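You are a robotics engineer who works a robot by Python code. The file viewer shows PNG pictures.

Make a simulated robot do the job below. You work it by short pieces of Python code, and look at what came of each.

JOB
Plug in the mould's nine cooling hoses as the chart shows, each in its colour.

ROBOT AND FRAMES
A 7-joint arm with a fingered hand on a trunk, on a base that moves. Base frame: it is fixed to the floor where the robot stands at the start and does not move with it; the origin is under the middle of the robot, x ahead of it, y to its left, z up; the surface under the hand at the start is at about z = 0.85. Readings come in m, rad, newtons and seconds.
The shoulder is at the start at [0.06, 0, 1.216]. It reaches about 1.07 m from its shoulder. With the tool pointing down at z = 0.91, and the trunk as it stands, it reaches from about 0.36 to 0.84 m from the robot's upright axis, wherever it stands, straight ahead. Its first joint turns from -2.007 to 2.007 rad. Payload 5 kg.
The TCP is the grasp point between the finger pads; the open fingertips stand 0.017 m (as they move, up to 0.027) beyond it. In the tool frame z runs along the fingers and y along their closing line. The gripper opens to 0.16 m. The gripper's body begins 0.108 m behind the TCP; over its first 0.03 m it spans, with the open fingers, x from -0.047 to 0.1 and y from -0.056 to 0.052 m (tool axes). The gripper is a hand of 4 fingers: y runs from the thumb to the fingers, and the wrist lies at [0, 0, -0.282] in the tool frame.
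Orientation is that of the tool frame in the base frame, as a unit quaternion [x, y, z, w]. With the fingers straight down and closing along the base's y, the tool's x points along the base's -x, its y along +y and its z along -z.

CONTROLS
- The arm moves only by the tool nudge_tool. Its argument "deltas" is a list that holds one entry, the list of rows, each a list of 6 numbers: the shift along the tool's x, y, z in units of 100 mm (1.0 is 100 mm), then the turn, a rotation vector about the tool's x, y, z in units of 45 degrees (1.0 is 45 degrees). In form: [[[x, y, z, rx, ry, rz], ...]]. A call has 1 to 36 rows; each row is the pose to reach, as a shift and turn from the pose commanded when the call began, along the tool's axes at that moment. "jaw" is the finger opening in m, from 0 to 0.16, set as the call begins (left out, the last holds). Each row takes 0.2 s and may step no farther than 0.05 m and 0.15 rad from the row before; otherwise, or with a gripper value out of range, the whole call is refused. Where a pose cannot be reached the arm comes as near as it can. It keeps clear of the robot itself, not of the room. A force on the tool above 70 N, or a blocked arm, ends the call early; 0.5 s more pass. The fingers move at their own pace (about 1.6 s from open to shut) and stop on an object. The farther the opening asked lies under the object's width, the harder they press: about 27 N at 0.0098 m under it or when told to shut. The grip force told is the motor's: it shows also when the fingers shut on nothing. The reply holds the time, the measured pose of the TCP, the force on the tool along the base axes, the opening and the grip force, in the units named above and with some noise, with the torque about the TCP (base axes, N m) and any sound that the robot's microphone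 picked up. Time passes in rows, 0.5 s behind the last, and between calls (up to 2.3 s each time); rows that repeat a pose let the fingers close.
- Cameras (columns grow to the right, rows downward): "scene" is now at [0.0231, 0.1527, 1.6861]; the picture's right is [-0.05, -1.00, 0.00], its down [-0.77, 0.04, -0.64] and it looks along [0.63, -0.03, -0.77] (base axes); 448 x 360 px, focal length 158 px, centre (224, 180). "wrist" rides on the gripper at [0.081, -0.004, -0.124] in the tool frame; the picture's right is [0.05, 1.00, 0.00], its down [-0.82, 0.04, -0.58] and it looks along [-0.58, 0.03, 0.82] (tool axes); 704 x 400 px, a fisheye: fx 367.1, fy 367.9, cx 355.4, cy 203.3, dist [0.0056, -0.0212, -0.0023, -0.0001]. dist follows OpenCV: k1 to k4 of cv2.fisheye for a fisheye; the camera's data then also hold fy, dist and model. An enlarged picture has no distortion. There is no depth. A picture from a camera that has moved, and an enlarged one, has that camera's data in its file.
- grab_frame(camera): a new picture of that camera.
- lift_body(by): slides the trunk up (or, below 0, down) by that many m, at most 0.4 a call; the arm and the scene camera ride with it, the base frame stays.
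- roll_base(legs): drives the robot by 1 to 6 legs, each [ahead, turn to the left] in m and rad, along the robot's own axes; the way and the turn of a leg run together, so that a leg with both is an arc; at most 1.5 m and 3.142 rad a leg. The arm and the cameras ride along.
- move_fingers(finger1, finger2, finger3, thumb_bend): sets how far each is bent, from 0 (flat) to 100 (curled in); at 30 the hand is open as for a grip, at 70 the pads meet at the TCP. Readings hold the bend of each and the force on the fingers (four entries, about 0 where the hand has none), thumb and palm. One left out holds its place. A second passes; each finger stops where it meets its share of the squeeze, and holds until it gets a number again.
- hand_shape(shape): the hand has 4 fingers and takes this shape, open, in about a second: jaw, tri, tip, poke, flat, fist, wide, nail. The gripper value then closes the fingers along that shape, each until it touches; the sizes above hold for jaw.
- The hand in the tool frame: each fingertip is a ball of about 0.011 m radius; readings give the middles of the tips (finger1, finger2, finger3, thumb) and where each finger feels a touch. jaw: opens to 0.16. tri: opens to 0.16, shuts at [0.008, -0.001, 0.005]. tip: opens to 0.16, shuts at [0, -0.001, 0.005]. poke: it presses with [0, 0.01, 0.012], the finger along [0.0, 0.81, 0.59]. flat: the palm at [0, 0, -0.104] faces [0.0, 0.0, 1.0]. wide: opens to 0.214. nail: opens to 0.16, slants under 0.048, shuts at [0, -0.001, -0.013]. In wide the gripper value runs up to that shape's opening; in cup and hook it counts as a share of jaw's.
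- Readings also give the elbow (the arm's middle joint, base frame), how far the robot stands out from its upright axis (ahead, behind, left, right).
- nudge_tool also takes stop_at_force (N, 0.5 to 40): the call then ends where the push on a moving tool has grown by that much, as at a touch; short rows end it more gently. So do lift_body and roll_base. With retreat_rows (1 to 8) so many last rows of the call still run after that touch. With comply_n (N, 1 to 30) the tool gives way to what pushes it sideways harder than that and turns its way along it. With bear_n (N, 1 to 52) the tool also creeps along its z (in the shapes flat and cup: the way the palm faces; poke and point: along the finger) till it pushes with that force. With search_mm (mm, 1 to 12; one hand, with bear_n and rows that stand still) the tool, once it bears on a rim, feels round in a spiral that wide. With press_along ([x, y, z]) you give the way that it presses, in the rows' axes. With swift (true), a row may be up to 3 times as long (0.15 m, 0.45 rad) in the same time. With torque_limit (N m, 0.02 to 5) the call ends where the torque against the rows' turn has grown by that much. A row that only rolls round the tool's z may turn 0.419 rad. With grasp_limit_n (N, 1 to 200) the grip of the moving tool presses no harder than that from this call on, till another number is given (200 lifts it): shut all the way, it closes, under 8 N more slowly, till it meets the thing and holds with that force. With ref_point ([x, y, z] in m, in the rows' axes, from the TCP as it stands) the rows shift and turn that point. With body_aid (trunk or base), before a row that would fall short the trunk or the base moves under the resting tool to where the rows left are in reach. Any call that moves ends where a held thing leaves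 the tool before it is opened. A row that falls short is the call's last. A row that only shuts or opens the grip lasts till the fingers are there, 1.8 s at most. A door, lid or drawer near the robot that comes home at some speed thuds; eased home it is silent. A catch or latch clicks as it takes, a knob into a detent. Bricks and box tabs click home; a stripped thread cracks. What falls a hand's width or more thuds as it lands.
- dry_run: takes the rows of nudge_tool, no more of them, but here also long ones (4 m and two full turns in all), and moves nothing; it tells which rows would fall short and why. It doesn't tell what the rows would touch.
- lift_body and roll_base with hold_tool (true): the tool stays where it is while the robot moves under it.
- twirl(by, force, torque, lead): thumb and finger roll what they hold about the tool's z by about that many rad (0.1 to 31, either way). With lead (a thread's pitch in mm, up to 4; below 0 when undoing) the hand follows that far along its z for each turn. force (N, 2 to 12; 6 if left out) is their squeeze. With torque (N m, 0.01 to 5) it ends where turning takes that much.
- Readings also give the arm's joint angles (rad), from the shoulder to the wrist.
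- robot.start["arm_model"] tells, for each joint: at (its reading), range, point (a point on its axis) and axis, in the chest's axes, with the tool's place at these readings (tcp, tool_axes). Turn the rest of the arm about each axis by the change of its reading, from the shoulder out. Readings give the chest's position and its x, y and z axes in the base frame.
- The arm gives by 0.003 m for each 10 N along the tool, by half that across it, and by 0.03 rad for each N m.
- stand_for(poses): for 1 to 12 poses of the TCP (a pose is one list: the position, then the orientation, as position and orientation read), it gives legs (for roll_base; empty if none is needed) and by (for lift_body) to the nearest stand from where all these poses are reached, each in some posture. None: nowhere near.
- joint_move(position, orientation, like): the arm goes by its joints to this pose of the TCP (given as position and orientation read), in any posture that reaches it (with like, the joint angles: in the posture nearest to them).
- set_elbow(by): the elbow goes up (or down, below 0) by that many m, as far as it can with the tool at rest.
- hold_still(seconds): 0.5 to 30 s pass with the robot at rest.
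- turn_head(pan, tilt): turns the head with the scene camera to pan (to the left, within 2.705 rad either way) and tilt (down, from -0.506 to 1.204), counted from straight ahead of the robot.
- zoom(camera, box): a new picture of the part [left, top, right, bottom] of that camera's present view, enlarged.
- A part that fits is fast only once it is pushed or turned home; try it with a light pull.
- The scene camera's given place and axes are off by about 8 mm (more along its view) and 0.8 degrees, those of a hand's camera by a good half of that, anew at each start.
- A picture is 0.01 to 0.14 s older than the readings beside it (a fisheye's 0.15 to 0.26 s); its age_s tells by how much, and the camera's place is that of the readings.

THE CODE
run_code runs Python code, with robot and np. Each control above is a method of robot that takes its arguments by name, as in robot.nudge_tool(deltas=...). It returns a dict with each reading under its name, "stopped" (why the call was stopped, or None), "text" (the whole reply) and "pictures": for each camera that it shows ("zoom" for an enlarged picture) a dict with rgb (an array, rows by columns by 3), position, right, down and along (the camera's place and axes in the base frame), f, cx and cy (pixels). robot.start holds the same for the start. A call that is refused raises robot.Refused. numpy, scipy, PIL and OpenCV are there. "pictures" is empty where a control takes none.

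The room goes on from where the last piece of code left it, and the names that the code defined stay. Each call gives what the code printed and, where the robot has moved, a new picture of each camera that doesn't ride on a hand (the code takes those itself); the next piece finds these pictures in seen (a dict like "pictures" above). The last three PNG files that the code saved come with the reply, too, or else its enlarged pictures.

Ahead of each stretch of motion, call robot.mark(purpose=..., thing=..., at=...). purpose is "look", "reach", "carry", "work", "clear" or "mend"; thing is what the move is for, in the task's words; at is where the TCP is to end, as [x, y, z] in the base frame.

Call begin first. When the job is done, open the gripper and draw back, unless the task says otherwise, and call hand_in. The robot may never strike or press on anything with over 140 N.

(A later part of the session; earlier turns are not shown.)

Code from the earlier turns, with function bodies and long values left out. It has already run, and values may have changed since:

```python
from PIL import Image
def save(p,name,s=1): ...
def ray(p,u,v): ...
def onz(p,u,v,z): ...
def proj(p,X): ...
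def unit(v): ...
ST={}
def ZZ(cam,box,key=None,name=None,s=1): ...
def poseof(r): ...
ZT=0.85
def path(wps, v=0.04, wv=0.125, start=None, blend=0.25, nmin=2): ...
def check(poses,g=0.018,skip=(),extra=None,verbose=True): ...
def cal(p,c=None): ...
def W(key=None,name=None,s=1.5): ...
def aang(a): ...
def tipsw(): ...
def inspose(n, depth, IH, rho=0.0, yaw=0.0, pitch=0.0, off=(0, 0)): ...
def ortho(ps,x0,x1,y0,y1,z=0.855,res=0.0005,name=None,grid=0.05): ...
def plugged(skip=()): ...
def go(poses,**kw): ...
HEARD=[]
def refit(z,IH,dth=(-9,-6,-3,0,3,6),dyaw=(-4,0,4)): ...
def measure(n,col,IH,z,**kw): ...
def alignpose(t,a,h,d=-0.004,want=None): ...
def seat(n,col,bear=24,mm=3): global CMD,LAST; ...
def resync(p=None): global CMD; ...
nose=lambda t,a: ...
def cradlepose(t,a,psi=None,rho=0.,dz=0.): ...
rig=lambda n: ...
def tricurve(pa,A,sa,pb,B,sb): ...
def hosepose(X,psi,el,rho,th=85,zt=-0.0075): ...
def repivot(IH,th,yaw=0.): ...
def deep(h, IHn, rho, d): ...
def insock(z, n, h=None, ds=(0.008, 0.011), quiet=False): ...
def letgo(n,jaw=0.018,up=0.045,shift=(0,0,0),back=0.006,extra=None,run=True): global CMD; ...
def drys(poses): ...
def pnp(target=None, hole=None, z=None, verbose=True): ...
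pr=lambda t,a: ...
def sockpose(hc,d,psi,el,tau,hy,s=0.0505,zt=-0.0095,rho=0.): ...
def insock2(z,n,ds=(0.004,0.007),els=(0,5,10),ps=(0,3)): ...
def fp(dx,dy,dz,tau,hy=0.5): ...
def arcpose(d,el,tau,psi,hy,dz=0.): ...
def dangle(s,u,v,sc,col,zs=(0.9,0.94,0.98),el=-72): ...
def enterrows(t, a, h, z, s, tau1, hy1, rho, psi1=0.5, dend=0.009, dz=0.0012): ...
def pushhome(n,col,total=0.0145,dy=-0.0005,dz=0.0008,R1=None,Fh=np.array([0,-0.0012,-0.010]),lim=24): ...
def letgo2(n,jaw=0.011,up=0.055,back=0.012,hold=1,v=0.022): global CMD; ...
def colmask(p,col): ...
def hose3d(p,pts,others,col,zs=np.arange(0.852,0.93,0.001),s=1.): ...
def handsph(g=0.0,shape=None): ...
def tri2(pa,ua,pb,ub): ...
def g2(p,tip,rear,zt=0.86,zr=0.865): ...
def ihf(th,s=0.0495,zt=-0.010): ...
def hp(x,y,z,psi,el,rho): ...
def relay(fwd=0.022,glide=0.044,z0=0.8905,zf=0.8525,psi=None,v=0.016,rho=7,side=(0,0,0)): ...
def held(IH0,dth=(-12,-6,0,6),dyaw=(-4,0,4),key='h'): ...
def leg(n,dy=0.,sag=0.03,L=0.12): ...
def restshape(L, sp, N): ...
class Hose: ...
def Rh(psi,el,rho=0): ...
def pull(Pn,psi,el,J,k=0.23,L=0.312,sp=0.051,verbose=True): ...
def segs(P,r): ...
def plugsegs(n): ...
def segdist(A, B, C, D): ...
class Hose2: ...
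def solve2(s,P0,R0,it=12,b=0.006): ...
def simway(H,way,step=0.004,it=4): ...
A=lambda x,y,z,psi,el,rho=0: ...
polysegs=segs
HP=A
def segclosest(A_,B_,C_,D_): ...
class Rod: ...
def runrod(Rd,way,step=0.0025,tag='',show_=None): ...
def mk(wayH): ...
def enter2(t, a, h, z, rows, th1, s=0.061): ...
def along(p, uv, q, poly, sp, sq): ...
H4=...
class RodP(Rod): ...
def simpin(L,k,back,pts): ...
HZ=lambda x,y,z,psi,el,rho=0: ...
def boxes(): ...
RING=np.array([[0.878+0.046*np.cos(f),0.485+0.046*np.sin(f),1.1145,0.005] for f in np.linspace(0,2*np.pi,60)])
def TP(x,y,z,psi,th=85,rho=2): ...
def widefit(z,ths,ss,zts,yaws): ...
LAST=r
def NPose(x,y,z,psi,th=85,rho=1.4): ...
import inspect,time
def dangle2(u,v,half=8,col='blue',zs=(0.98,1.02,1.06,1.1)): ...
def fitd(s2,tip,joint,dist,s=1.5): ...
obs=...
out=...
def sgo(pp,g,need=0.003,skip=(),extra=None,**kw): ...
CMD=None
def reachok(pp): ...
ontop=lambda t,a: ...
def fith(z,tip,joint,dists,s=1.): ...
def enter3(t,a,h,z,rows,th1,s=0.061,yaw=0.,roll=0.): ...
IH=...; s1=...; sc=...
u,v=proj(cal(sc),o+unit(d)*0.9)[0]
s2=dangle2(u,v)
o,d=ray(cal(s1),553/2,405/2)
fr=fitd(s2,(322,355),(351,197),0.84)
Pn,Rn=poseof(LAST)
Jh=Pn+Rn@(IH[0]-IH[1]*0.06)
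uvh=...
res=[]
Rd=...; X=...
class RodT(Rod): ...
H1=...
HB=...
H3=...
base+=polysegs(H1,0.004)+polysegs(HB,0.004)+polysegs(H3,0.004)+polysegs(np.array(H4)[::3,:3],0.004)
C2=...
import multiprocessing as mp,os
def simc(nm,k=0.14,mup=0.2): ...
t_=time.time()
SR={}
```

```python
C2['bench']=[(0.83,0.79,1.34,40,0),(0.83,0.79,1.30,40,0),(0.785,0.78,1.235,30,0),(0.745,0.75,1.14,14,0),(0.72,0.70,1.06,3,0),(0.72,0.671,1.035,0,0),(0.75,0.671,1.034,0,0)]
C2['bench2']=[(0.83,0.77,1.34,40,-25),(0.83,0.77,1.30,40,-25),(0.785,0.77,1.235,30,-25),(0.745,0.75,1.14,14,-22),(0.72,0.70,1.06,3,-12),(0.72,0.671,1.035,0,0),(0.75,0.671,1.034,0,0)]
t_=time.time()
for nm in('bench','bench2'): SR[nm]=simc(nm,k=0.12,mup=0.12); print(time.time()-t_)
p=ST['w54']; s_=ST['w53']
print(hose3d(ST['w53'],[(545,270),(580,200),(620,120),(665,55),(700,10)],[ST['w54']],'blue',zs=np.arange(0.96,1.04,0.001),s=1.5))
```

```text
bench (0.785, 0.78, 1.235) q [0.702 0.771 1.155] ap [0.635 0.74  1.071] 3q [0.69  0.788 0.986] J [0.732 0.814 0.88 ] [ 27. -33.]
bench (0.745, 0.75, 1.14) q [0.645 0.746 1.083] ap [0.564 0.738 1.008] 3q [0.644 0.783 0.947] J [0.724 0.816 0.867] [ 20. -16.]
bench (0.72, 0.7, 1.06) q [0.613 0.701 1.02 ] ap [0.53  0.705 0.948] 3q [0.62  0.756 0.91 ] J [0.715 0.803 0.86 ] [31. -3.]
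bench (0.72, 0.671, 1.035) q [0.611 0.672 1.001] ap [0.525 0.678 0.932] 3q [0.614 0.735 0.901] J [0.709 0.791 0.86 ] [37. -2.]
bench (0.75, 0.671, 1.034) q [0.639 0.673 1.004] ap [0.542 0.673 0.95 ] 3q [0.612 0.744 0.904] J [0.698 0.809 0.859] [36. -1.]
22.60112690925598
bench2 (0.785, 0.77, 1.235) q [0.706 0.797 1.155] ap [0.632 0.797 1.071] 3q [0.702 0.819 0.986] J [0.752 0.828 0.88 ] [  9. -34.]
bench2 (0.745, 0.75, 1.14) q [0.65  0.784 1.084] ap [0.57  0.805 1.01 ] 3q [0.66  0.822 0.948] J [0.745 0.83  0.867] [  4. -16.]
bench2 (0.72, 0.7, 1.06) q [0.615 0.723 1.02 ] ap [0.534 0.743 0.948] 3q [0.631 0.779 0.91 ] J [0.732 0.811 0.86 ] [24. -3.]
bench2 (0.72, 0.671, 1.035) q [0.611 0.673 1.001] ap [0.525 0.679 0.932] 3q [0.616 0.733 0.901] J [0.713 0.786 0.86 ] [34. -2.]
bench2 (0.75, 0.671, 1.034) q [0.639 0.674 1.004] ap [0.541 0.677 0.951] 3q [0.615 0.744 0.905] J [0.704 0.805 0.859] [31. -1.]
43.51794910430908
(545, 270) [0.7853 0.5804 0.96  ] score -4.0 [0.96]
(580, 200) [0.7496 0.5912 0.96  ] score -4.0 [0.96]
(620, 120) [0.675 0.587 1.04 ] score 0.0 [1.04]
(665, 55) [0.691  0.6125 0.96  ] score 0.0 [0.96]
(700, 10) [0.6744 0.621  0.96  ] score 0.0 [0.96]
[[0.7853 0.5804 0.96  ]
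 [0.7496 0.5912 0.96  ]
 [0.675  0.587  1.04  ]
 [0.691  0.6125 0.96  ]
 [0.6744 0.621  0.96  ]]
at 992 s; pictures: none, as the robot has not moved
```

```python
wp=[HP(0.72,0.31,1.545,6,48,0),HP(0.725,0.55,1.548,12,47,0),HP(0.733,0.70,1.53,19,45,0),HP(0.765,0.782,1.455,21,43,0),HP(0.805,0.787,1.35,14,40,0)]
pp=path(wp,start=CMD,v=0.03,blend=0.35)
robot.mark(purpose='carry',thing='last blue hose to A',at=[0.805,0.787,1.35])
r=sgo(pp,0.002,0.01,exact=True); tipsw()
if r:
    s1=ZZ('scene',[100,70,220,200],'d20','s.png',2); z,t,a,IH=held(IH,dth=(-4,0,4))
```

```text
26 rows; ik err 0.0002 q [-0.54  0.94  0.88  0.51 -1.64  1.43 -1.25] 
  clear: [(0.2493, ('cam', 'chart'), 25), (0.2497, ('th', 'postL'), 25), (0.2559, ('f1', 'chart'), 25), (0.2627, ('th', 'top'), 25), (0.2639, ('f2', 'postL'), 25), (0.2764, ('fore', 'chart'), 25)]
t 997.8 pos [0.8136, 0.7876, 1.3444] F [-0.8, 0.0, -0.7] T [0.06, -0.07, 0.01] gap 0.0007 gf 27.1 q [-0.634, 1.004, 0.771, 0.316, -1.569, 1.468, -1.365] stopped None
  > touch: [-, [-0.0074, 0.0048, -0.0122], -, [-0.0083, -0.006, -0.0138]]
  > joints allow a turn about the tool's z of: [4.363, -1.571]
  err mm [ 8.6  0.6 -5.6] deg 0.80
[[0.0293, 0.0938, 0.005], [0.0003, 0.0101, -0.0117], [-0.0295, 0.1084, -0.0006], [0.0003, -0.0133, -0.0145]] [0.1, 0.9, 0.0, 0.0, 2.2, 0.0] z [1.3188, 1.3521, 1.3652, 1.3543]
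held tip [0.8452 0.8011 1.3933] psi 19.9 el 42.4 inl 118
  in hand: s 0.0601 off [0.0001 0.0003 0.001 ] theta 86.2 yaw 4.1 tip [-0.0597  0.0031 -0.0081]
at 999 s; pictures: scene, s.png, o.png
```

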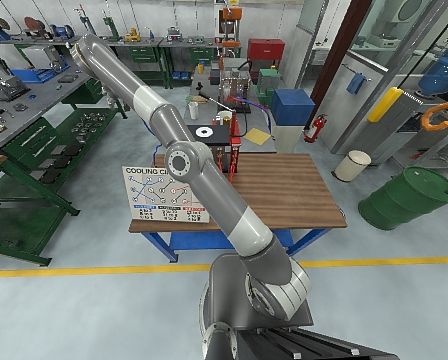

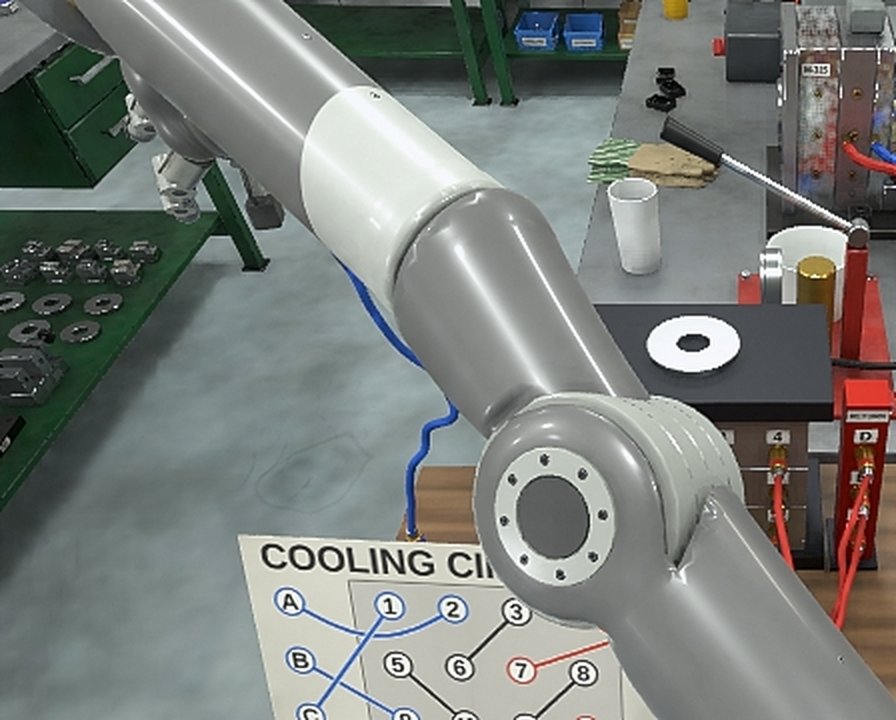

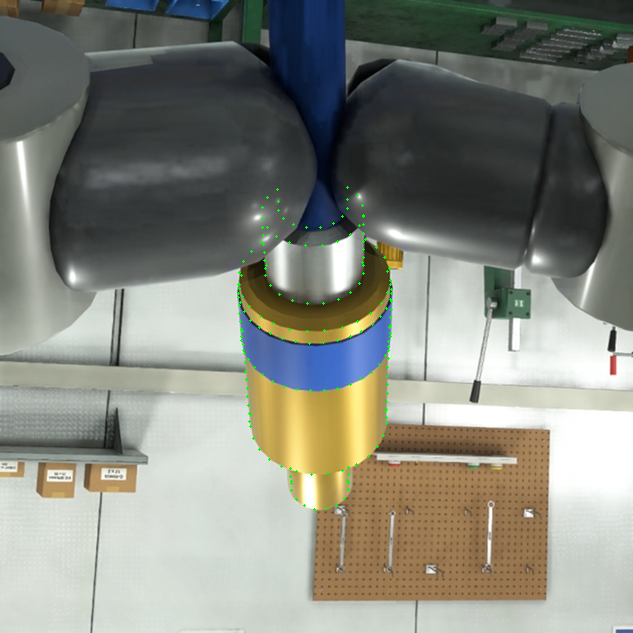

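```python
print(onz(cal(s1),413/2,533/2,0.936))
ims=[]
for i in range(3):
    s2=ZZ('scene',[140,140,175,175]); ims.append(s2['rgb'])
Image.fromarray(np.hstack(ims)).save('s.png')
```

```text
[0.7731 0.8163 0.936 ]
at 1002 s; pictures: s.png
```

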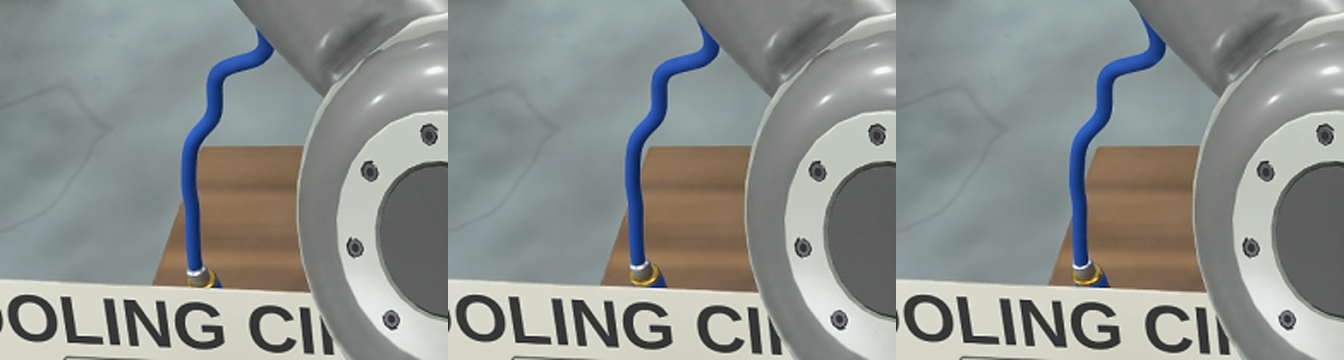

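```python
G=inspose('A',-0.022,IH,1,0,0); print(G[0],np.degrees(np.arccos(-G[1][2,2])))
wp=[HP(0.806,0.782,1.305,10,39,0),HP(0.778,0.775,1.24,4,29,2),HP(0.742,0.755,1.145,-2,13,4),NPose(0.716,0.715,1.07,-4,85,3),G]
pp=path(wp,start=CMD,v=0.022,blend=0.22)
r=sgo(pp,0.002,0.005,exact=True); tipsw(); print(HEARD[-1])
if r:
    p=W('w57','w.png'); z=ZZ('wrist',[280,150,430,330]); ZLAST=z; t,a,h,IH=measure('A','blue',IH,z,dth=(-6,-3,0,3,6))
    ortho([p],0.58,0.90,0.55,0.90,z=0.856,res=0.0005,name='b.png')
```

```text
[0.7147 0.6725 1.0222] 3.870398110798839
19 rows; ik err 0.0001 q [-0.24  1.1   0.88  0.95 -1.29  1.58 -1.01] 
  clear: [(0.0239, ('cam', 'chart'), 18), (0.0438, ('th', 'p1'), 18), (0.0465, ('f3', 'postL'), 18), (0.0488, ('palm', 'top'), 18), (0.0514, ('palm', 'postL'), 18), (0.0542, ('th', 'pB'), 18)]
t 1008.6 pos [0.7187, 0.672, 1.0177] F [-0.3, 0.4, -1.5] T [-0.03, 0.01, -0.01] gap 0.0004 gf 26.9 q [-0.223, 1.145, 0.958, 0.918, -1.388, 1.63, -1.021] stopped None
  > touch: [-, [-0.0082, 0.0048, -0.0118], -, [-0.0084, -0.0067, -0.0132]]
  > joints allow a turn about the tool's z of: [4.014, -1.92]
  err mm [ 4.  -0.5 -4.5] deg 0.67
[[0.0293, 0.0938, 0.005], [0.0003, 0.0101, -0.0117], [-0.0295, 0.1084, -0.0006], [0.0003, -0.0133, -0.0145]] [0.0, 1.0, 0.0, 0.0, 2.2, 0.0] z [1.0122, 1.0295, 1.0213, 1.032]
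(972.9, 'heard: snap')
held tip [0.7753 0.6692 1.0287] psi -1.2 el -1.2 inl 90
  in hand: s 0.0597 off [0.0001 0.0003 0.0007] theta 85.5 yaw 3.4 tip [-0.0593  0.0023 -0.0077]
  hole off [ 0.1 -0.4] ring [ 0.2 -0.6] r 5.0 sc 0.55  tip-hole mm [-20.5  -1.8  -5. ]
at 1009 s; pictures: scene, w.png, o.png, b.png
```

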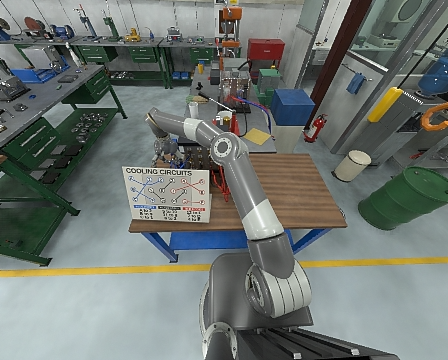

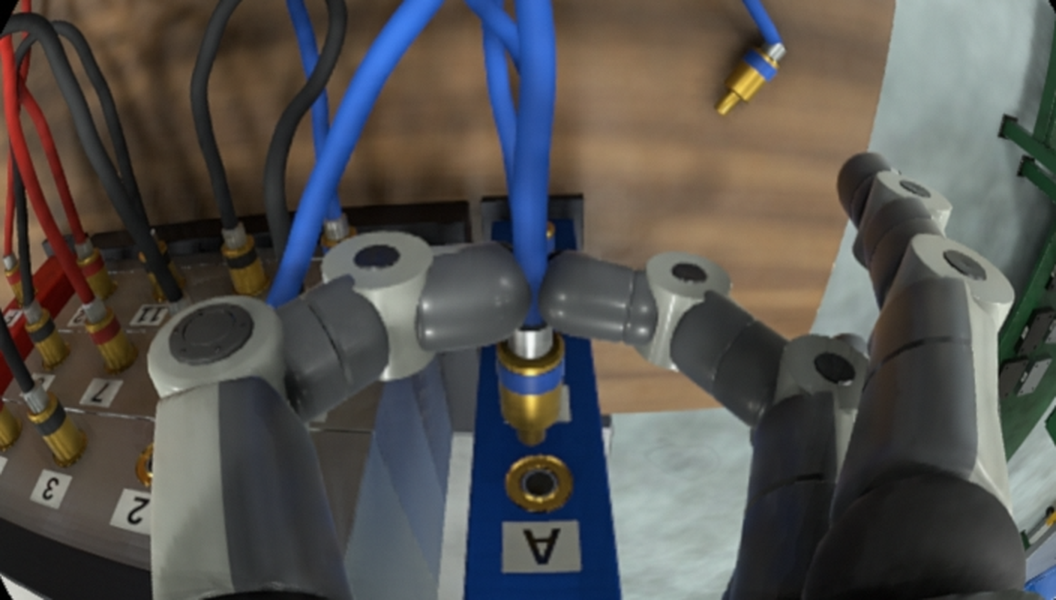

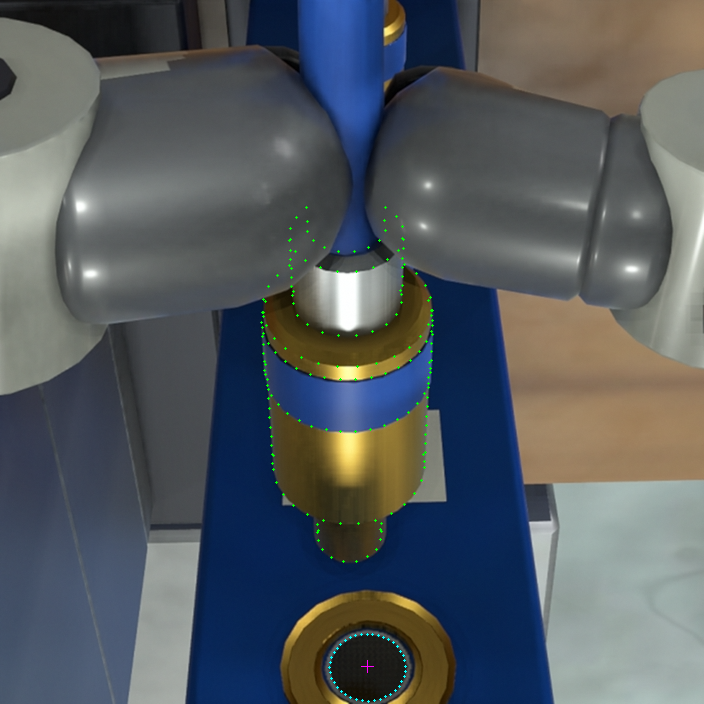

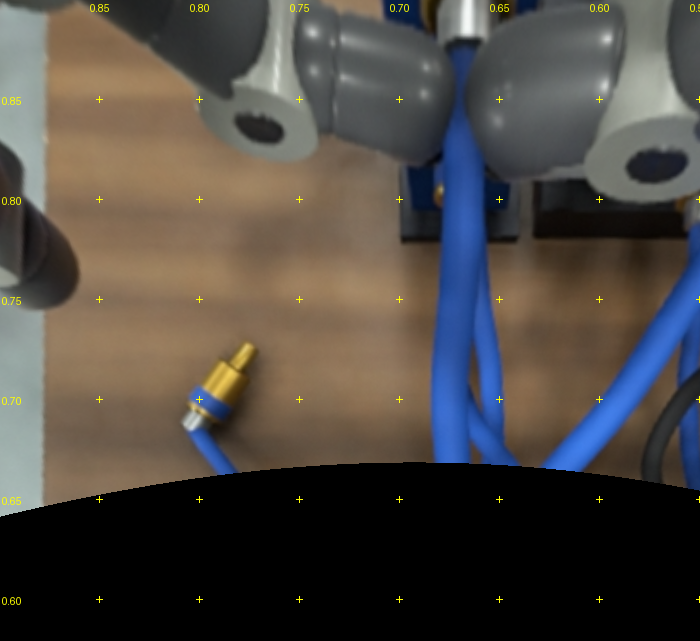

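```python
print('1 hose'); H1m=hose3d(ST['w57'],[(285,290),(305,230),(330,160),(365,90),(400,35),(425,5)],[ST['w54'],ST['w53']],'blue',zs=np.arange(0.96,1.04,0.001),s=1.5)
z2=ZZ('wrist',[270,0,440,170],None,'z.png',1.2)
C2['b3']=[(0.83,0.715,1.34,40,-25),(0.83,0.715,1.30,40,-25),(0.79,0.72,1.235,30,-25),(0.75,0.715,1.14,14,-25),(0.725,0.69,1.06,3,-18),(0.72,0.671,1.035,0,-4),(0.75,0.671,1.034,0,-4)]
t_=time.time()
SR['b3']=simc('b3',k=0.12,mup=0.25); print(time.time()-t_)
b0=base; base=[o for o in base if not any(np.allclose(o[0],h_) for h_ in H1[1:6])]
SR['b3n']=simc('b3',k=0.12,mup=0.25); base=b0
```

```text
1 hose
(285, 290) [0.7173 0.603  1.024 ] score 0.2 [1.023, 0.987]
(305, 230) [0.7023 0.6114 1.018 ] score 1.7 [1.021, 0.974]
(330, 160) [0.6802 0.6259 1.025 ] score 3.0 [1.02, 0.966]
(365, 90) [0.6703 0.6304 1.004 ] score 1.8 [0.96, 1.004]
(400, 35) [0.6599 0.6372 0.987 ] score 1.9 [0.96, 0.987]
(425, 5) [0.6554 0.6398 0.96  ] score 0.0 [0.96, 0.96]
b3 (0.79, 0.72, 1.235) q [0.71  0.747 1.156] ap [0.636 0.743 1.072] 3q [0.704 0.765 0.986] J [0.755 0.775 0.881] [ 17. -35.]
b3 (0.75, 0.715, 1.14) q [0.656 0.753 1.085] ap [0.574 0.779 1.015] 3q [0.663 0.789 0.95 ] J [0.747 0.788 0.867] [ -5. -16.]
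b3 (0.725, 0.69, 1.06) q [0.622 0.723 1.021] ap [0.541 0.752 0.954] 3q [0.641 0.771 0.913] J [0.746 0.781 0.86 ] [ 8. -3.]
b3 (0.72, 0.671, 1.035) q [0.614 0.684 0.997] ap [0.539 0.704 0.919] 3q [0.64  0.741 0.895] J [0.747 0.774 0.86 ] [21. -2.]
b3 (0.75, 0.671, 1.034) q [0.64  0.682 1.003] ap [0.549 0.699 0.942] 3q [0.643 0.741 0.905] J [0.746 0.774 0.859] [20. -2.]
18.309555053710938
b3 (0.79, 0.72, 1.235) q [0.71  0.747 1.156] ap [0.636 0.743 1.072] 3q [0.704 0.765 0.986] J [0.755 0.775 0.881] [ 17. -35.]
b3 (0.75, 0.715, 1.14) q [0.656 0.753 1.085] ap [0.574 0.779 1.015] 3q [0.663 0.789 0.95 ] J [0.747 0.788 0.867] [ -5. -16.]
b3 (0.725, 0.69, 1.06) q [0.622 0.723 1.021] ap [0.541 0.752 0.954] 3q [0.641 0.771 0.913] J [0.746 0.781 0.86 ] [ 8. -3.]
b3 (0.72, 0.671, 1.035) q [0.614 0.684 0.997] ap [0.539 0.704 0.919] 3q [0.64  0.741 0.895] J [0.747 0.774 0.86 ] [21. -2.]
b3 (0.75, 0.671, 1.034) q [0.64  0.678 1.002] ap [0.551 0.689 0.938] 3q [0.645 0.733 0.903] J [0.747 0.772 0.86 ] [25. -2.]
at 1009 s; pictures: z.png
```

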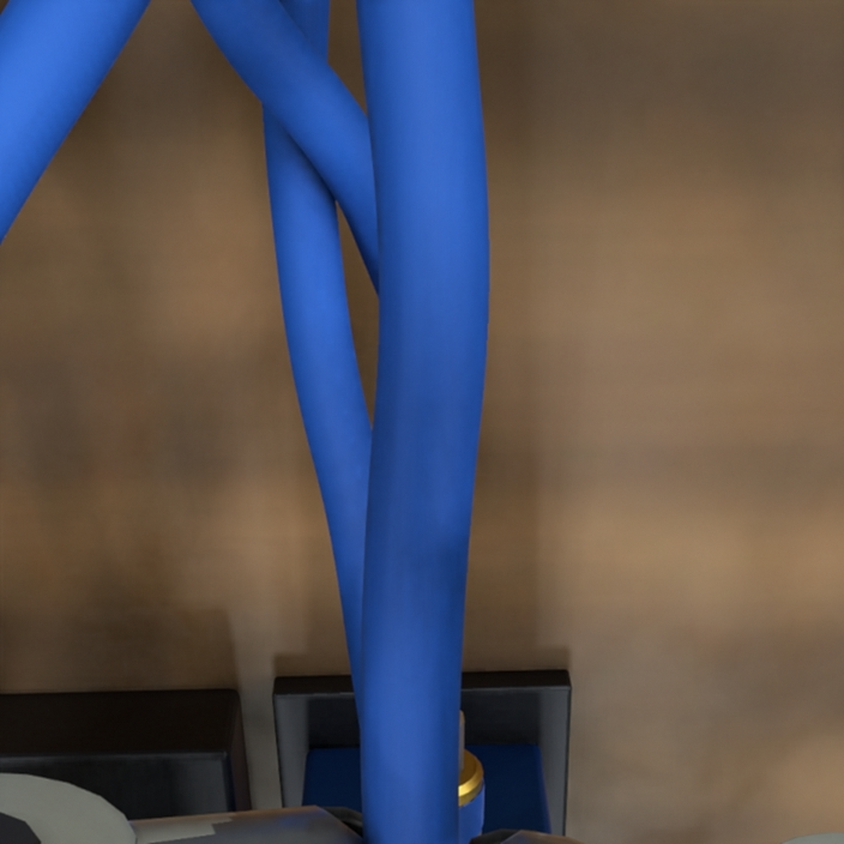

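```python
H1=np.array([[0.757,0.576,1.034],[0.717,0.603,1.024],[0.67,0.632,1.0],[0.62,0.665,0.965],[0.575,0.69,0.92],[0.60,0.685,0.885],[0.68,0.662,0.895],[0.757,0.671,0.914]])
base=[o for o in b0 if not (abs(o[2]-0.004)<1e-6 and o[0][1]>0.57 and o[0][2]>0.89 and o[1][1]>0.6)]+polysegs(H1,0.004)+polysegs(HB,0.004)
C2['b4']=[(0.835,0.725,1.34,44,-5),(0.835,0.725,1.30,44,-5),(0.795,0.72,1.24,32,-12),(0.755,0.71,1.15,15,-22),(0.725,0.685,1.065,3,-18),(0.72,0.671,1.035,0,-4),(0.75,0.671,1.034,0,-4)]
SR['b4']=simc('b4',k=0.12,mup=0.2)
Rd=SR['b4'][0]; Rd.kt=0.001; out=runrod(Rd,np.array([C2['b4'][-1],C2['b4'][-1]],float),show_=()); X,a=out[-1]; print('free twist',np.round(X[[3,6,9,12]],3))
wp=[NPose(0.714,0.695,1.075,-2,84,2),HP(0.74,0.725,1.19,0,24,2),HP(0.785,0.735,1.285,-2,40,2),HP(0.812,0.725,1.305,-5,44,3),HP(0.815,0.722,1.335,-5,45,3)]
pp=path(wp,start=CMD,v=0.02,blend=0.2); print(reachok(pp)); check(pp,0.002,extra=plugged())
```

```text
b4 (0.795, 0.72, 1.24) q [0.714 0.728 1.158] ap [0.642 0.711 1.074] 3q [0.705 0.747 0.988] J [0.751 0.765 0.882] [ 21. -36.]
b4 (0.755, 0.71, 1.15) q [0.66  0.742 1.094] ap [0.577 0.762 1.023] 3q [0.662 0.775 0.954] J [0.741 0.777 0.867] [ -3. -16.]
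b4 (0.725, 0.685, 1.065) q [0.621 0.717 1.027] ap [0.538 0.745 0.961] 3q [0.637 0.763 0.917] J [0.74  0.772 0.86 ] [ 6. -3.]
b4 (0.72, 0.671, 1.035) q [0.613 0.682 0.998] ap [0.533 0.7   0.925] 3q [0.634 0.735 0.898] J [0.741 0.765 0.86 ] [18. -2.]
b4 (0.75, 0.671, 1.034) q [0.639 0.677 1.004] ap [0.547 0.686 0.946] 3q [0.64  0.728 0.907] J [0.741 0.764 0.86 ] [21. -2.]
Traceback (most recent call last):
  File "code554", line 5, in <module>
    Rd=SR['b4'][0]; Rd.kt=0.001; out=runrod(Rd,np.array([C2['b4'][-1],C2['b4'][-1]],float),show_=()); X,a=out[-1]; print('free twist',np.round(X[[3,6,9,12]],3))
                                     ~~~~~~^^^^^^^^^^^^^^^^^^^^^^^^^^^^^^^^^^^^^^^^^^^^^^^^^^^^^^^^^
  File "code408", line 6, in runrod
    for j in range(1,n+4): q=way[i]+(way[i+1]-way[i])*min(1,j/n); X,a=Rd.step(q[:3],Rh(q[4],q[3]),b=0.008)
                                                            ~^~
ZeroDivisionError: division by zero
at 1009 s; pictures: none, as the robot has not moved
```

```python
wp=[NPose(0.714,0.695,1.075,-2,84,2),HP(0.74,0.725,1.19,0,24,2),HP(0.785,0.735,1.285,-2,40,2),HP(0.808,0.725,1.305,-5,44,3),HP(0.811,0.722,1.338,-5,45,3)]
pp=path(wp,start=CMD,v=0.02,blend=0.2)
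robot.mark(purpose='mend',thing='free end of the last blue hose, laid too far back',at=[0.811,0.722,1.338])
r=sgo(pp,0.002,0.005,exact=True); tipsw(); print(HEARD[-1])
if r: s1=ZZ('scene',[110,80,210,190],'d21','s.png',2); z,t,a,IH=held(IH,dth=(-4,0,4))
```

```text
20 rows; ik err 0.0001 q [-0.43  0.82  0.81  0.84 -1.78  1.44 -0.78] 
  clear: [(0.0285, ('cam', 'chart'), 0), (0.0495, ('f3', 'postL'), 0), (0.0496, ('th', 'p1'), 0), (0.0539, ('palm', 'top'), 0), (0.0569, ('palm', 'postL'), 0), (0.0606, ('th', 'pB'), 0)]
t 1013.2 pos [0.8173, 0.7233, 1.3331] F [1.0, 0.1, -1.1] T [0.0, -0.04, -0.02] gap 0.0003 gf 26.6 q [-0.463, 0.852, 0.794, 0.768, -1.782, 1.457, -0.827] stopped None
  > touch: [-, [-0.0083, 0.005, -0.0127], -, [-0.0075, -0.0053, -0.0117]]
  > joints allow a turn about the tool's z of: [3.84, -2.094]
  err mm [ 6.3  1.3 -4.9] deg 0.91
[[0.0293, 0.0938, 0.005], [0.0003, 0.0101, -0.0117], [-0.0295, 0.1084, -0.0006], [0.0003, -0.0133, -0.0145]] [0.0, 0.9, 0.0, 0.1, 2.3, 0.0] z [1.3094, 1.3404, 1.3593, 1.3415]
(972.9, 'heard: snap')
held tip [0.8477 0.7231 1.3852] psi 0.4 el 48.5 inl 99
  in hand: s 0.0601 off [0.0001 0.0003 0.0012] theta 86.9 yaw 3.6 tip [-0.0598  0.0026 -0.0085]
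at 1014 s; pictures: scene, s.png, o.png
```

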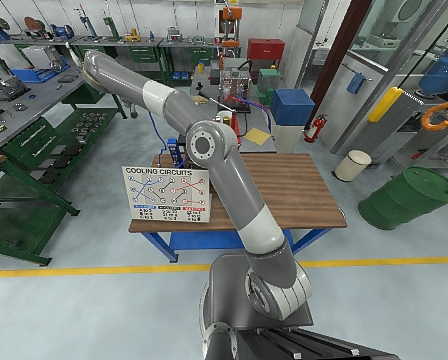

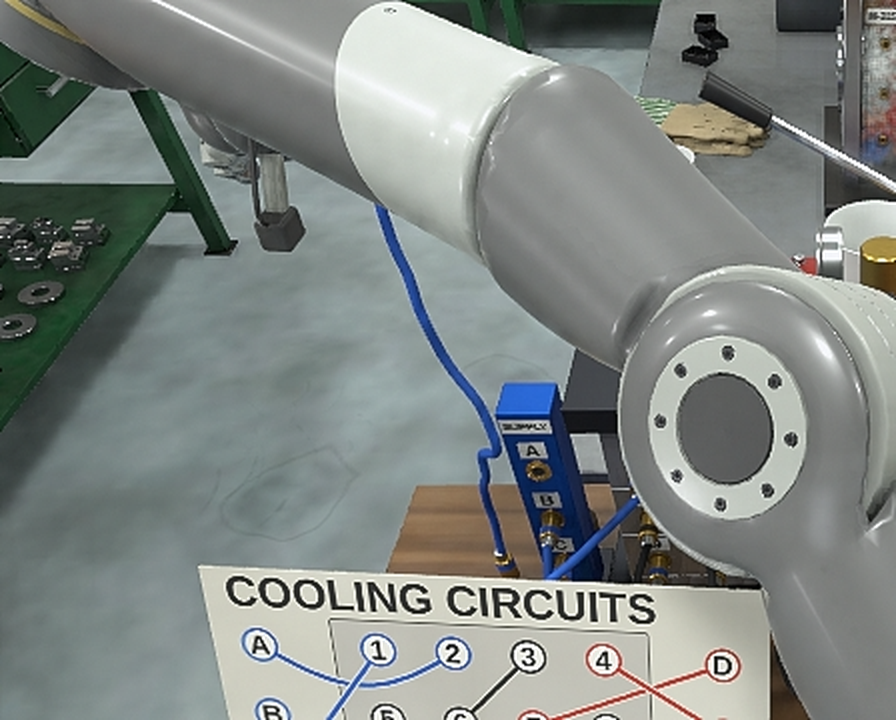

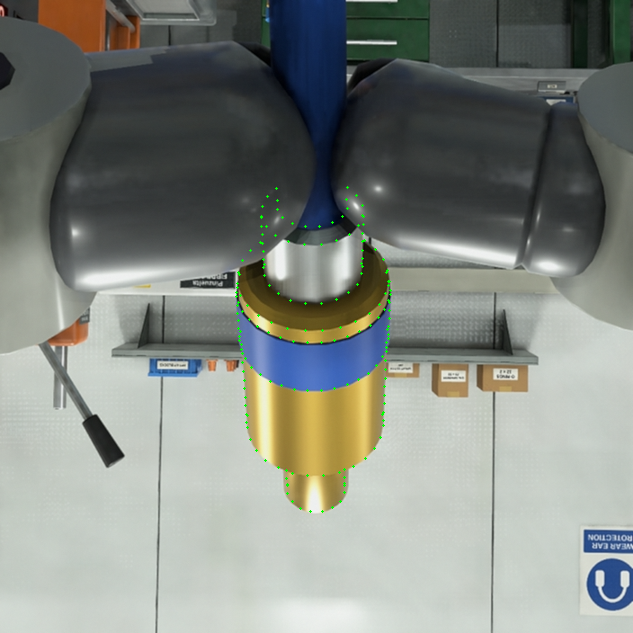

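```python
print(onz(cal(s1),502/2,553/2,0.923))
G=inspose('A',-0.020,IH,1,0,0)
wp=[HP(0.811,0.724,1.305,-6,44,3),HP(0.785,0.722,1.24,-12,32,3),HP(0.752,0.712,1.155,-21,15,4),NPose(0.718,0.69,1.07,-17,84,3),G]
pp=path(wp,start=CMD,v=0.02,blend=0.22)
robot.mark(purpose='carry',thing='last blue hose to A',at=[float(x) for x in G[0]])
r=sgo(pp,0.002,0.005,exact=True); tipsw(); print(HEARD[-1])
if r:
    p=W('w58','w.png'); z=ZZ('wrist',[280,150,430,330]); ZLAST=z; t,a,h,IH=measure('A','blue',IH,z,dth=(-6,-3,0,3,6))
    ortho([p],0.58,0.90,0.55,0.90,z=0.856,res=0.0005,name='b.png')
```

```text
[0.7992 0.7322 0.923 ]
19 rows; ik err 0.0002 q [-0.21  1.14  0.98  0.93 -1.4   1.64 -1.03] 
  clear: [(0.0272, ('cam', 'chart'), 18), (0.0423, ('th', 'p1'), 18), (0.0445, ('f3', 'postL'), 18), (0.0458, ('palm', 'top'), 18), (0.0487, ('palm', 'postL'), 18), (0.0536, ('th', 'pB'), 18)]
t 1019.0 pos [0.7198, 0.6726, 1.0177] F [0.3, 0.3, -0.6] T [0.03, -0.04, -0.01] gap 0.0 gf 26.9 q [-0.223, 1.175, 0.995, 0.88, -1.435, 1.674, -1.054] stopped None
  > touch: [-, [-0.008, 0.0046, -0.0122], -, [-0.0083, -0.0057, -0.012]]
  > joints allow a turn about the tool's z of: [4.014, -1.92]
  err mm [ 3.3  0.1 -4.7] deg 0.93
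[[0.0293, 0.0938, 0.005], [0.0003, 0.0101, -0.0117], [-0.0295, 0.1084, -0.0006], [0.0003, -0.0133, -0.0145]] [0.1, 1.1, 0.0, 0.0, 2.4, 0.0] z [1.0126, 1.0295, 1.0208, 1.032]
(972.9, 'heard: snap')
held tip [0.7778 0.6695 1.0276] psi -1.4 el -1.3 inl 86
  in hand: s 0.0600 off [0.0001 0.0002 0.0013] theta 86.2 yaw 2.9 tip [-0.0597  0.0017 -0.0078]
  hole off [ 0.3 -0.7] ring [ 0.4 -0.8] r 5.0 sc 0.56  tip-hole mm [-18.   -1.8  -5.8]
at 1020 s; pictures: scene, w.png, o.png, b.png
```

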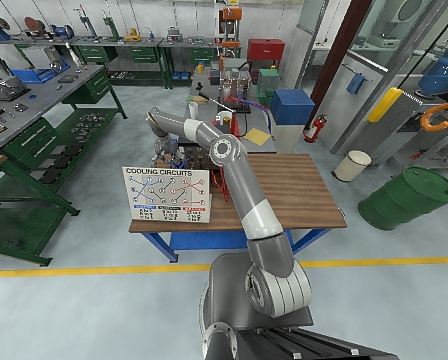

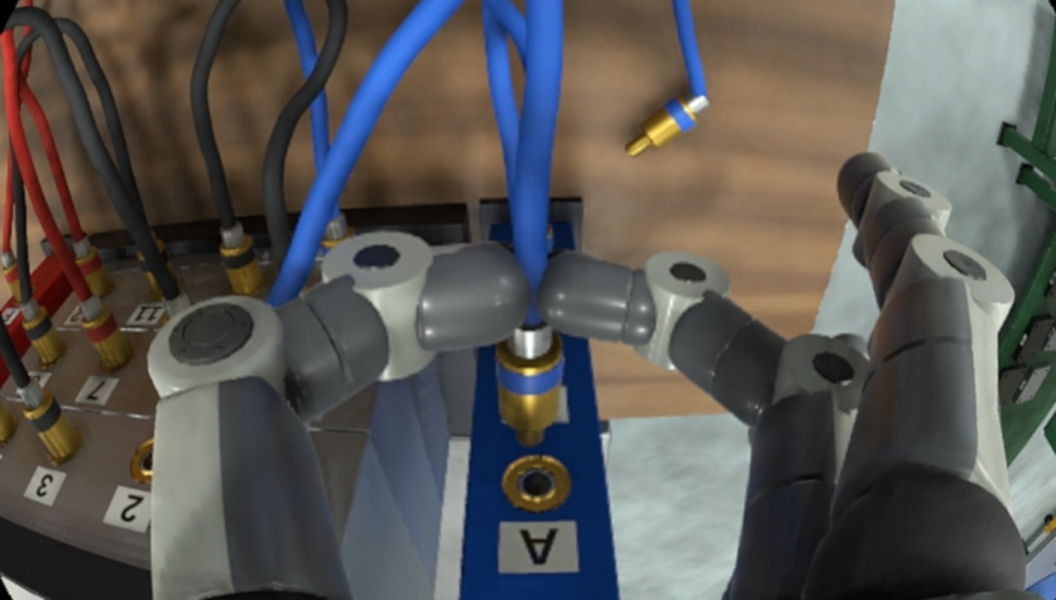

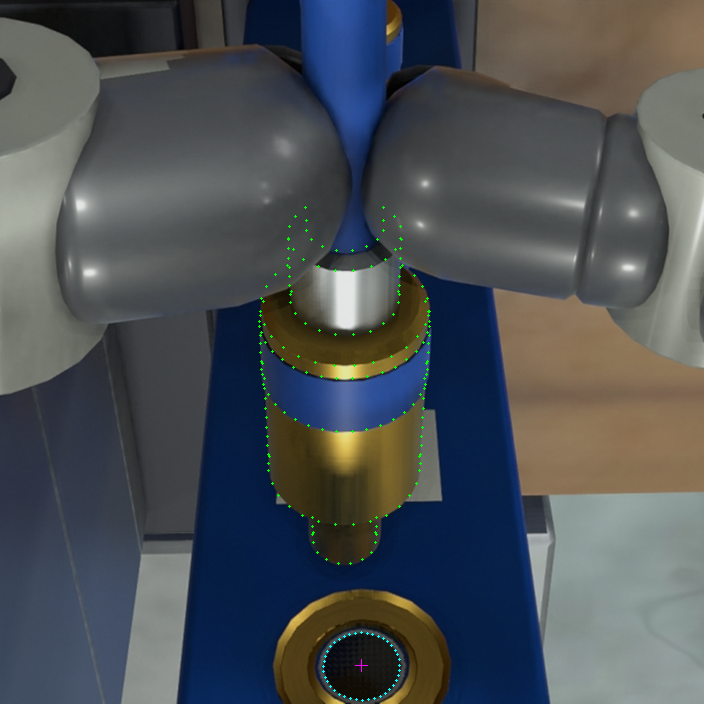

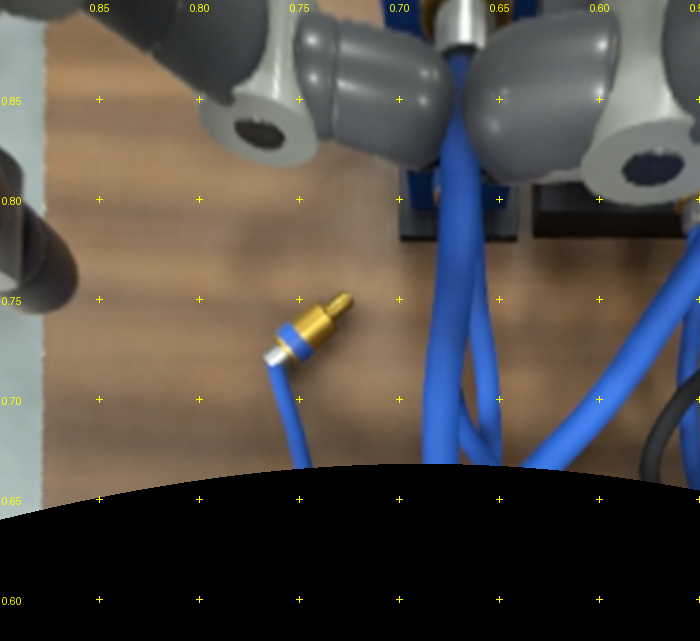

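```python
for x,y,ps_,th,rho in((0.70,0.758,10,88,3),(0.70,0.758,10,90,4),(0.695,0.756,10,90,3),(0.69,0.754,15,91,3),(0.685,0.753,15,93,3)):
    pp=path([NPose(0.71,0.74,1.0,2,85,3),NPose(x+0.003,y,0.92,ps_,th-2,rho+1),NPose(x,y,0.848,ps_,th,rho)],start=CMD,v=0.03,blend=0.1)
    print((x,y,ps_,th,rho),reachok(pp)); check(pp[3:],0.017,skip=('table',))
```

```text
(0.7, 0.758, 10, 88, 3) every row is in reach
7 rows; ik err 0.0000 q [-0.44  1.5   0.99  0.59 -1.46  1.5  -1.23] 
  clear: [(-0.0034, ('fore', 'chart'), 6), (0.0015, ('cam', 'chart'), 0), (0.0083, ('f1', 'plate'), 6), (0.0289, ('cam', 'gusL'), 6), (0.0405, ('wr', 'chart'), 6), (0.0433, ('f1', 'gusL'), 6)]
(0.7, 0.758, 10, 90, 4) every row is in reach
7 rows; ik err 0.0000 q [-0.46  1.53  1.    0.51 -1.44  1.55 -1.31] 
  clear: [(-0.0056, ('fore', 'chart'), 6), (0.0023, ('cam', 'chart'), 0), (0.0109, ('f1', 'plate'), 6), (0.0319, ('cam', 'gusL'), 6), (0.0444, ('f2', 'plate'), 6), (0.0457, ('f1', 'gusL'), 6)]
(0.695, 0.756, 10, 90, 3) every row is in reach
7 rows; ik err 0.0000 q [-0.45  1.51  0.99  0.55 -1.45  1.54 -1.28] 
  clear: [(-0.0037, ('fore', 'chart'), 6), (0.0013, ('cam', 'chart'), 0), (0.0075, ('f1', 'plate'), 6), (0.0302, ('cam', 'gusL'), 6), (0.0396, ('f2', 'plate'), 6), (0.0405, ('f1', 'gusL'), 6)]
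(0.69, 0.754, 15, 91, 3) every row is in reach
7 rows; ik err 0.0000 q [-0.45  1.51  0.99  0.55 -1.44  1.57 -1.38] 
  clear: [(-0.0035, ('fore', 'chart'), 6), (0.001, ('cam', 'chart'), 0), (0.0063, ('f1', 'plate'), 6), (0.0311, ('f1', 'gusL'), 6), (0.0317, ('f2', 'plate'), 6), (0.0385, ('f3', 'plate'), 6)]
(0.685, 0.753, 15, 93, 3) every row is in reach
7 rows; ik err 0.0000 q [-0.48  1.53  0.99  0.48 -1.44  1.63 -1.44] 
  clear: [(-0.0067, ('fore', 'chart'), 6), (0.0008, ('cam', 'chart'), 0), (0.0074, ('f1', 'plate'), 6), (0.0275, ('f2', 'plate'), 6), (0.0288, ('f1', 'gusL'), 6), (0.0334, ('f3', 'plate'), 6)]
at 1020 s; pictures: scene
```

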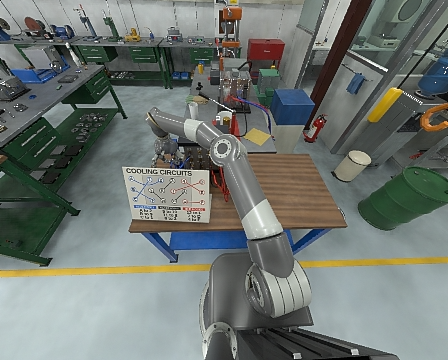

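```python
for th1 in(84,81):
    print(th1); check(enter3(t,a,h,z,[(0.0145,1,0)],th1,0.06,0),0.002,extra=plugged())
robot.mark(purpose='work',thing='blue plug into A',at=[0.752,0.671,1.022])
pp=enter3(t,a,h,z,[(-0.013,0.1,1),(-0.007,0.22,1),(-0.003,0.35,1)],83,0.06,1)
r=sgo(pp,0.002,0.001,exact=True)
z=ZZ('wrist',[280,150,430,330]); ZLAST=z; t,a,h,IH=measure('A','blue',IH,z,dth=(-3,0,3))
```

```text
84
1 rows; ik err 0.0000 q [-0.24  1.18  0.98  0.82 -1.46  1.64 -1.09] 
  clear: [(0.0245, ('f3', 'postL'), 0), (0.0293, ('th', 'top'), 0), (0.0318, ('palm', 'top'), 0), (0.0356, ('th', 'p1'), 0), (0.0368, ('th', 'postL'), 0), (0.0372, ('f2', 'postL'), 0)]
81
1 rows; ik err 0.0000 q [-0.21  1.16  0.99  0.91 -1.48  1.57 -1.01] 
  clear: [(0.0274, ('f3', 'postL'), 0), (0.031, ('th', 'top'), 0), (0.0355, ('th', 'p1'), 0), (0.0356, ('palm', 'top'), 0), (0.037, ('th', 'postL'), 0), (0.0375, ('f2', 'postL'), 0)]
3 rows; ik err 0.0001 q [-0.21  1.16  1.    0.9  -1.45  1.63 -1.05] 
  clear: [(0.0297, ('cam', 'chart'), 0), (0.0363, ('f3', 'postL'), 2), (0.0375, ('th', 'p1'), 2), (0.04, ('palm', 'top'), 2), (0.0445, ('palm', 'postL'), 2), (0.0458, ('th', 'top'), 2)]
t 1020.4 pos [0.7356, 0.6725, 1.021] F [0.4, 1.2, -0.2] T [-0.04, -0.02, 0.0] gap 0.0 gf 26.9 q [-0.236, 1.173, 0.981, 0.86, -1.45, 1.648, -1.075] stopped None
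  > touch: [-, [-0.0078, 0.0043, -0.0117], -, [-0.0082, -0.0056, -0.012]]
  > joints allow a turn about the tool's z of: [4.014, -1.92]
  err mm [ 3.5 -0.2 -4.7] deg 1.01
held tip [0.7927 0.6703 1.0342] psi 0.2 el 1.3 inl 89
  in hand: s 0.0601 off [0.0001 0.0001 0.0014] theta 86.2 yaw 2.9 tip [-0.0598  0.0017 -0.0077]
  hole off [-0.2 -0.3] ring [-0.8 -0.4] r 5.6 sc 0.26  tip-hole mm [-3.1  0.2  0.4]
at 1021 s; pictures: scene, o.png
```

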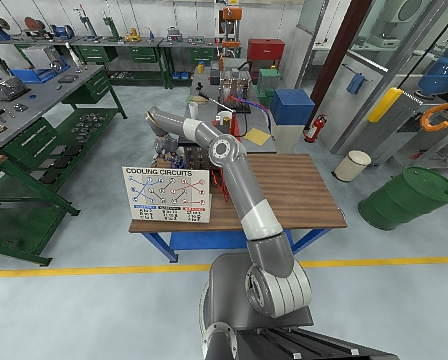

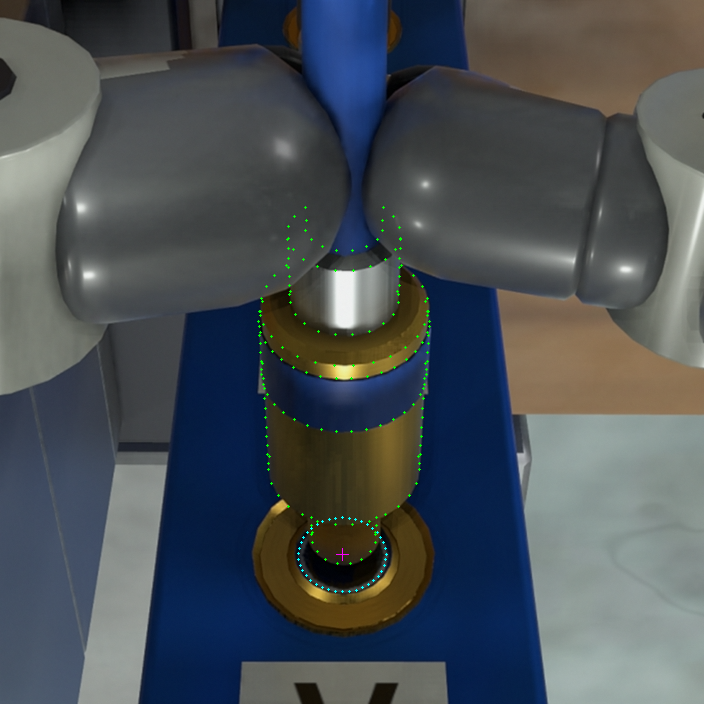

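```python
pp=enter3(t,a,h+[0,0.0002,0],z,[(-0.001,0.4,1),(0.0015,0.5,1),(0.004,0.6,0.7),(0.007,0.7,0.4),(0.0095,0.8,0.3)],84,0.06,0)
r=sgo(pp,0.002,0.001,exact=True,stop_at_force=13); tipsw()
z=ZZ('wrist',[280,150,430,330]); ZLAST=z; t,a,h=insock2(z,'A')
```

```text
5 rows; ik err 0.0000 q [-0.24  1.18  0.98  0.83 -1.45  1.64 -1.09] 
  clear: [(0.027, ('f3', 'postL'), 4), (0.033, ('palm', 'top'), 4), (0.0338, ('th', 'top'), 4), (0.0356, ('th', 'p1'), 4), (0.0382, ('cam', 'chart'), 0), (0.0384, ('palm', 'postL'), 4)]
t 1022.2 pos [0.7457, 0.6739, 1.0227] F [-6.3, 0.5, -0.4] T [0.0, -0.06, -0.04] gap 0.0 gf 27.0 q [-0.264, 1.192, 0.962, 0.792, -1.45, 1.662, -1.105] stopped None
  > touch: [-, [-0.0071, 0.0039, -0.0117], -, [-0.0081, -0.0061, -0.0119]]
  > joints allow a turn about the tool's z of: [4.189, -1.745]
  err mm [ 0.8  0.6 -3.4] deg 0.91
[[0.0293, 0.0938, 0.005], [0.0003, 0.0101, -0.0117], [-0.0295, 0.1084, -0.0006], [0.0003, -0.0133, -0.0145]] [0.0, 1.3, 0.0, 0.0, 4.4, 0.0] z [1.0159, 1.0344, 1.0273, 1.037]
  hole off [ 0.  -0.2]
  depth 7.2 psi -1.6 el 1.0 inl 92
  depth 4.1 psi -1.0 el -1.2 inl 33
  depth 4.7 psi -1.2 el 3.9 inl 26
  in hand: s 0.0597 off [0.0001 0.0003 0.0012] theta 85.4 yaw 1.6 tip [-0.0594  0.0004 -0.007 ]
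at 1023 s; pictures: scene, o.png
```

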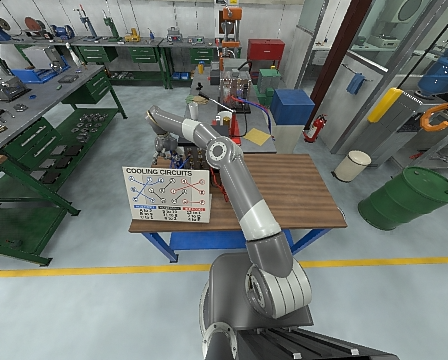

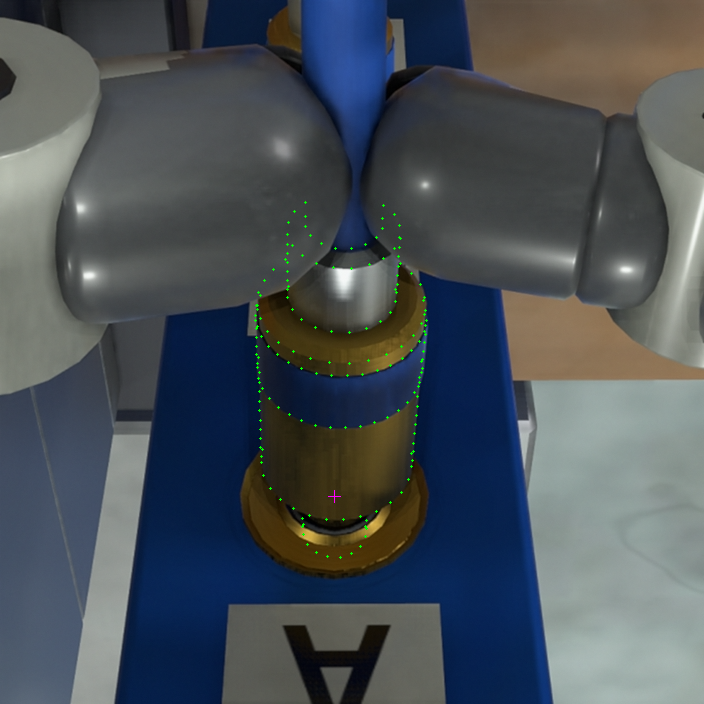

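```python
ok=pushhome('A','blue',total=0.015,dy=-0.0015,dz=0.0007); print(ok,HEARD[-2:])
z=ZZ('wrist',[280,150,430,330]); ZLAST=z; t,a,h=insock2(z,'A',ds=(0.010,0.013))
```

```text
t 1024.1 pos [0.753, 0.6736, 1.0226] F [-24.7, -4.2, 0.2] T [0.04, -0.36, -0.14] gap 0.0 gf 26.9 q [-0.29, 1.213, 0.944, 0.717, -1.447, 1.686, -1.154] stopped None
  > touch: [-, [-0.0068, 0.0041, -0.0126], -, [-0.0069, -0.0071, -0.0123]]
  > joints allow a turn about the tool's z of: [4.189, -1.745]
  > heard: snap
  err mm [-6.9  1.9 -4.2] deg 0.99
[[0.0293, 0.0938, 0.005], [0.0003, 0.0101, -0.0117], [-0.0295, 0.1084, -0.0006], [-0.0001, -0.0145, -0.0147]] [0.0, 4.2, 0.0, 0.0, 11.6, 0.1] z [1.016, 1.0343, 1.0274, 1.0371]
True [(972.9, 'heard: snap'), (1024.1, 'heard: snap')]
  hole off [-0.2  0.2]
  depth 11.8 psi -1.1 el -2.1 inl 51
  depth 10.6 psi -1.0 el 0.7 inl 28
  depth 10.6 psi -0.8 el 0.4 inl 27
  in hand: s 0.0569 off [-0.0001 -0.0002 -0.0007] theta 82.4 yaw 2.1 tip [-0.0565  0.0004 -0.0062]
at 1024 s; pictures: scene, o.png
```

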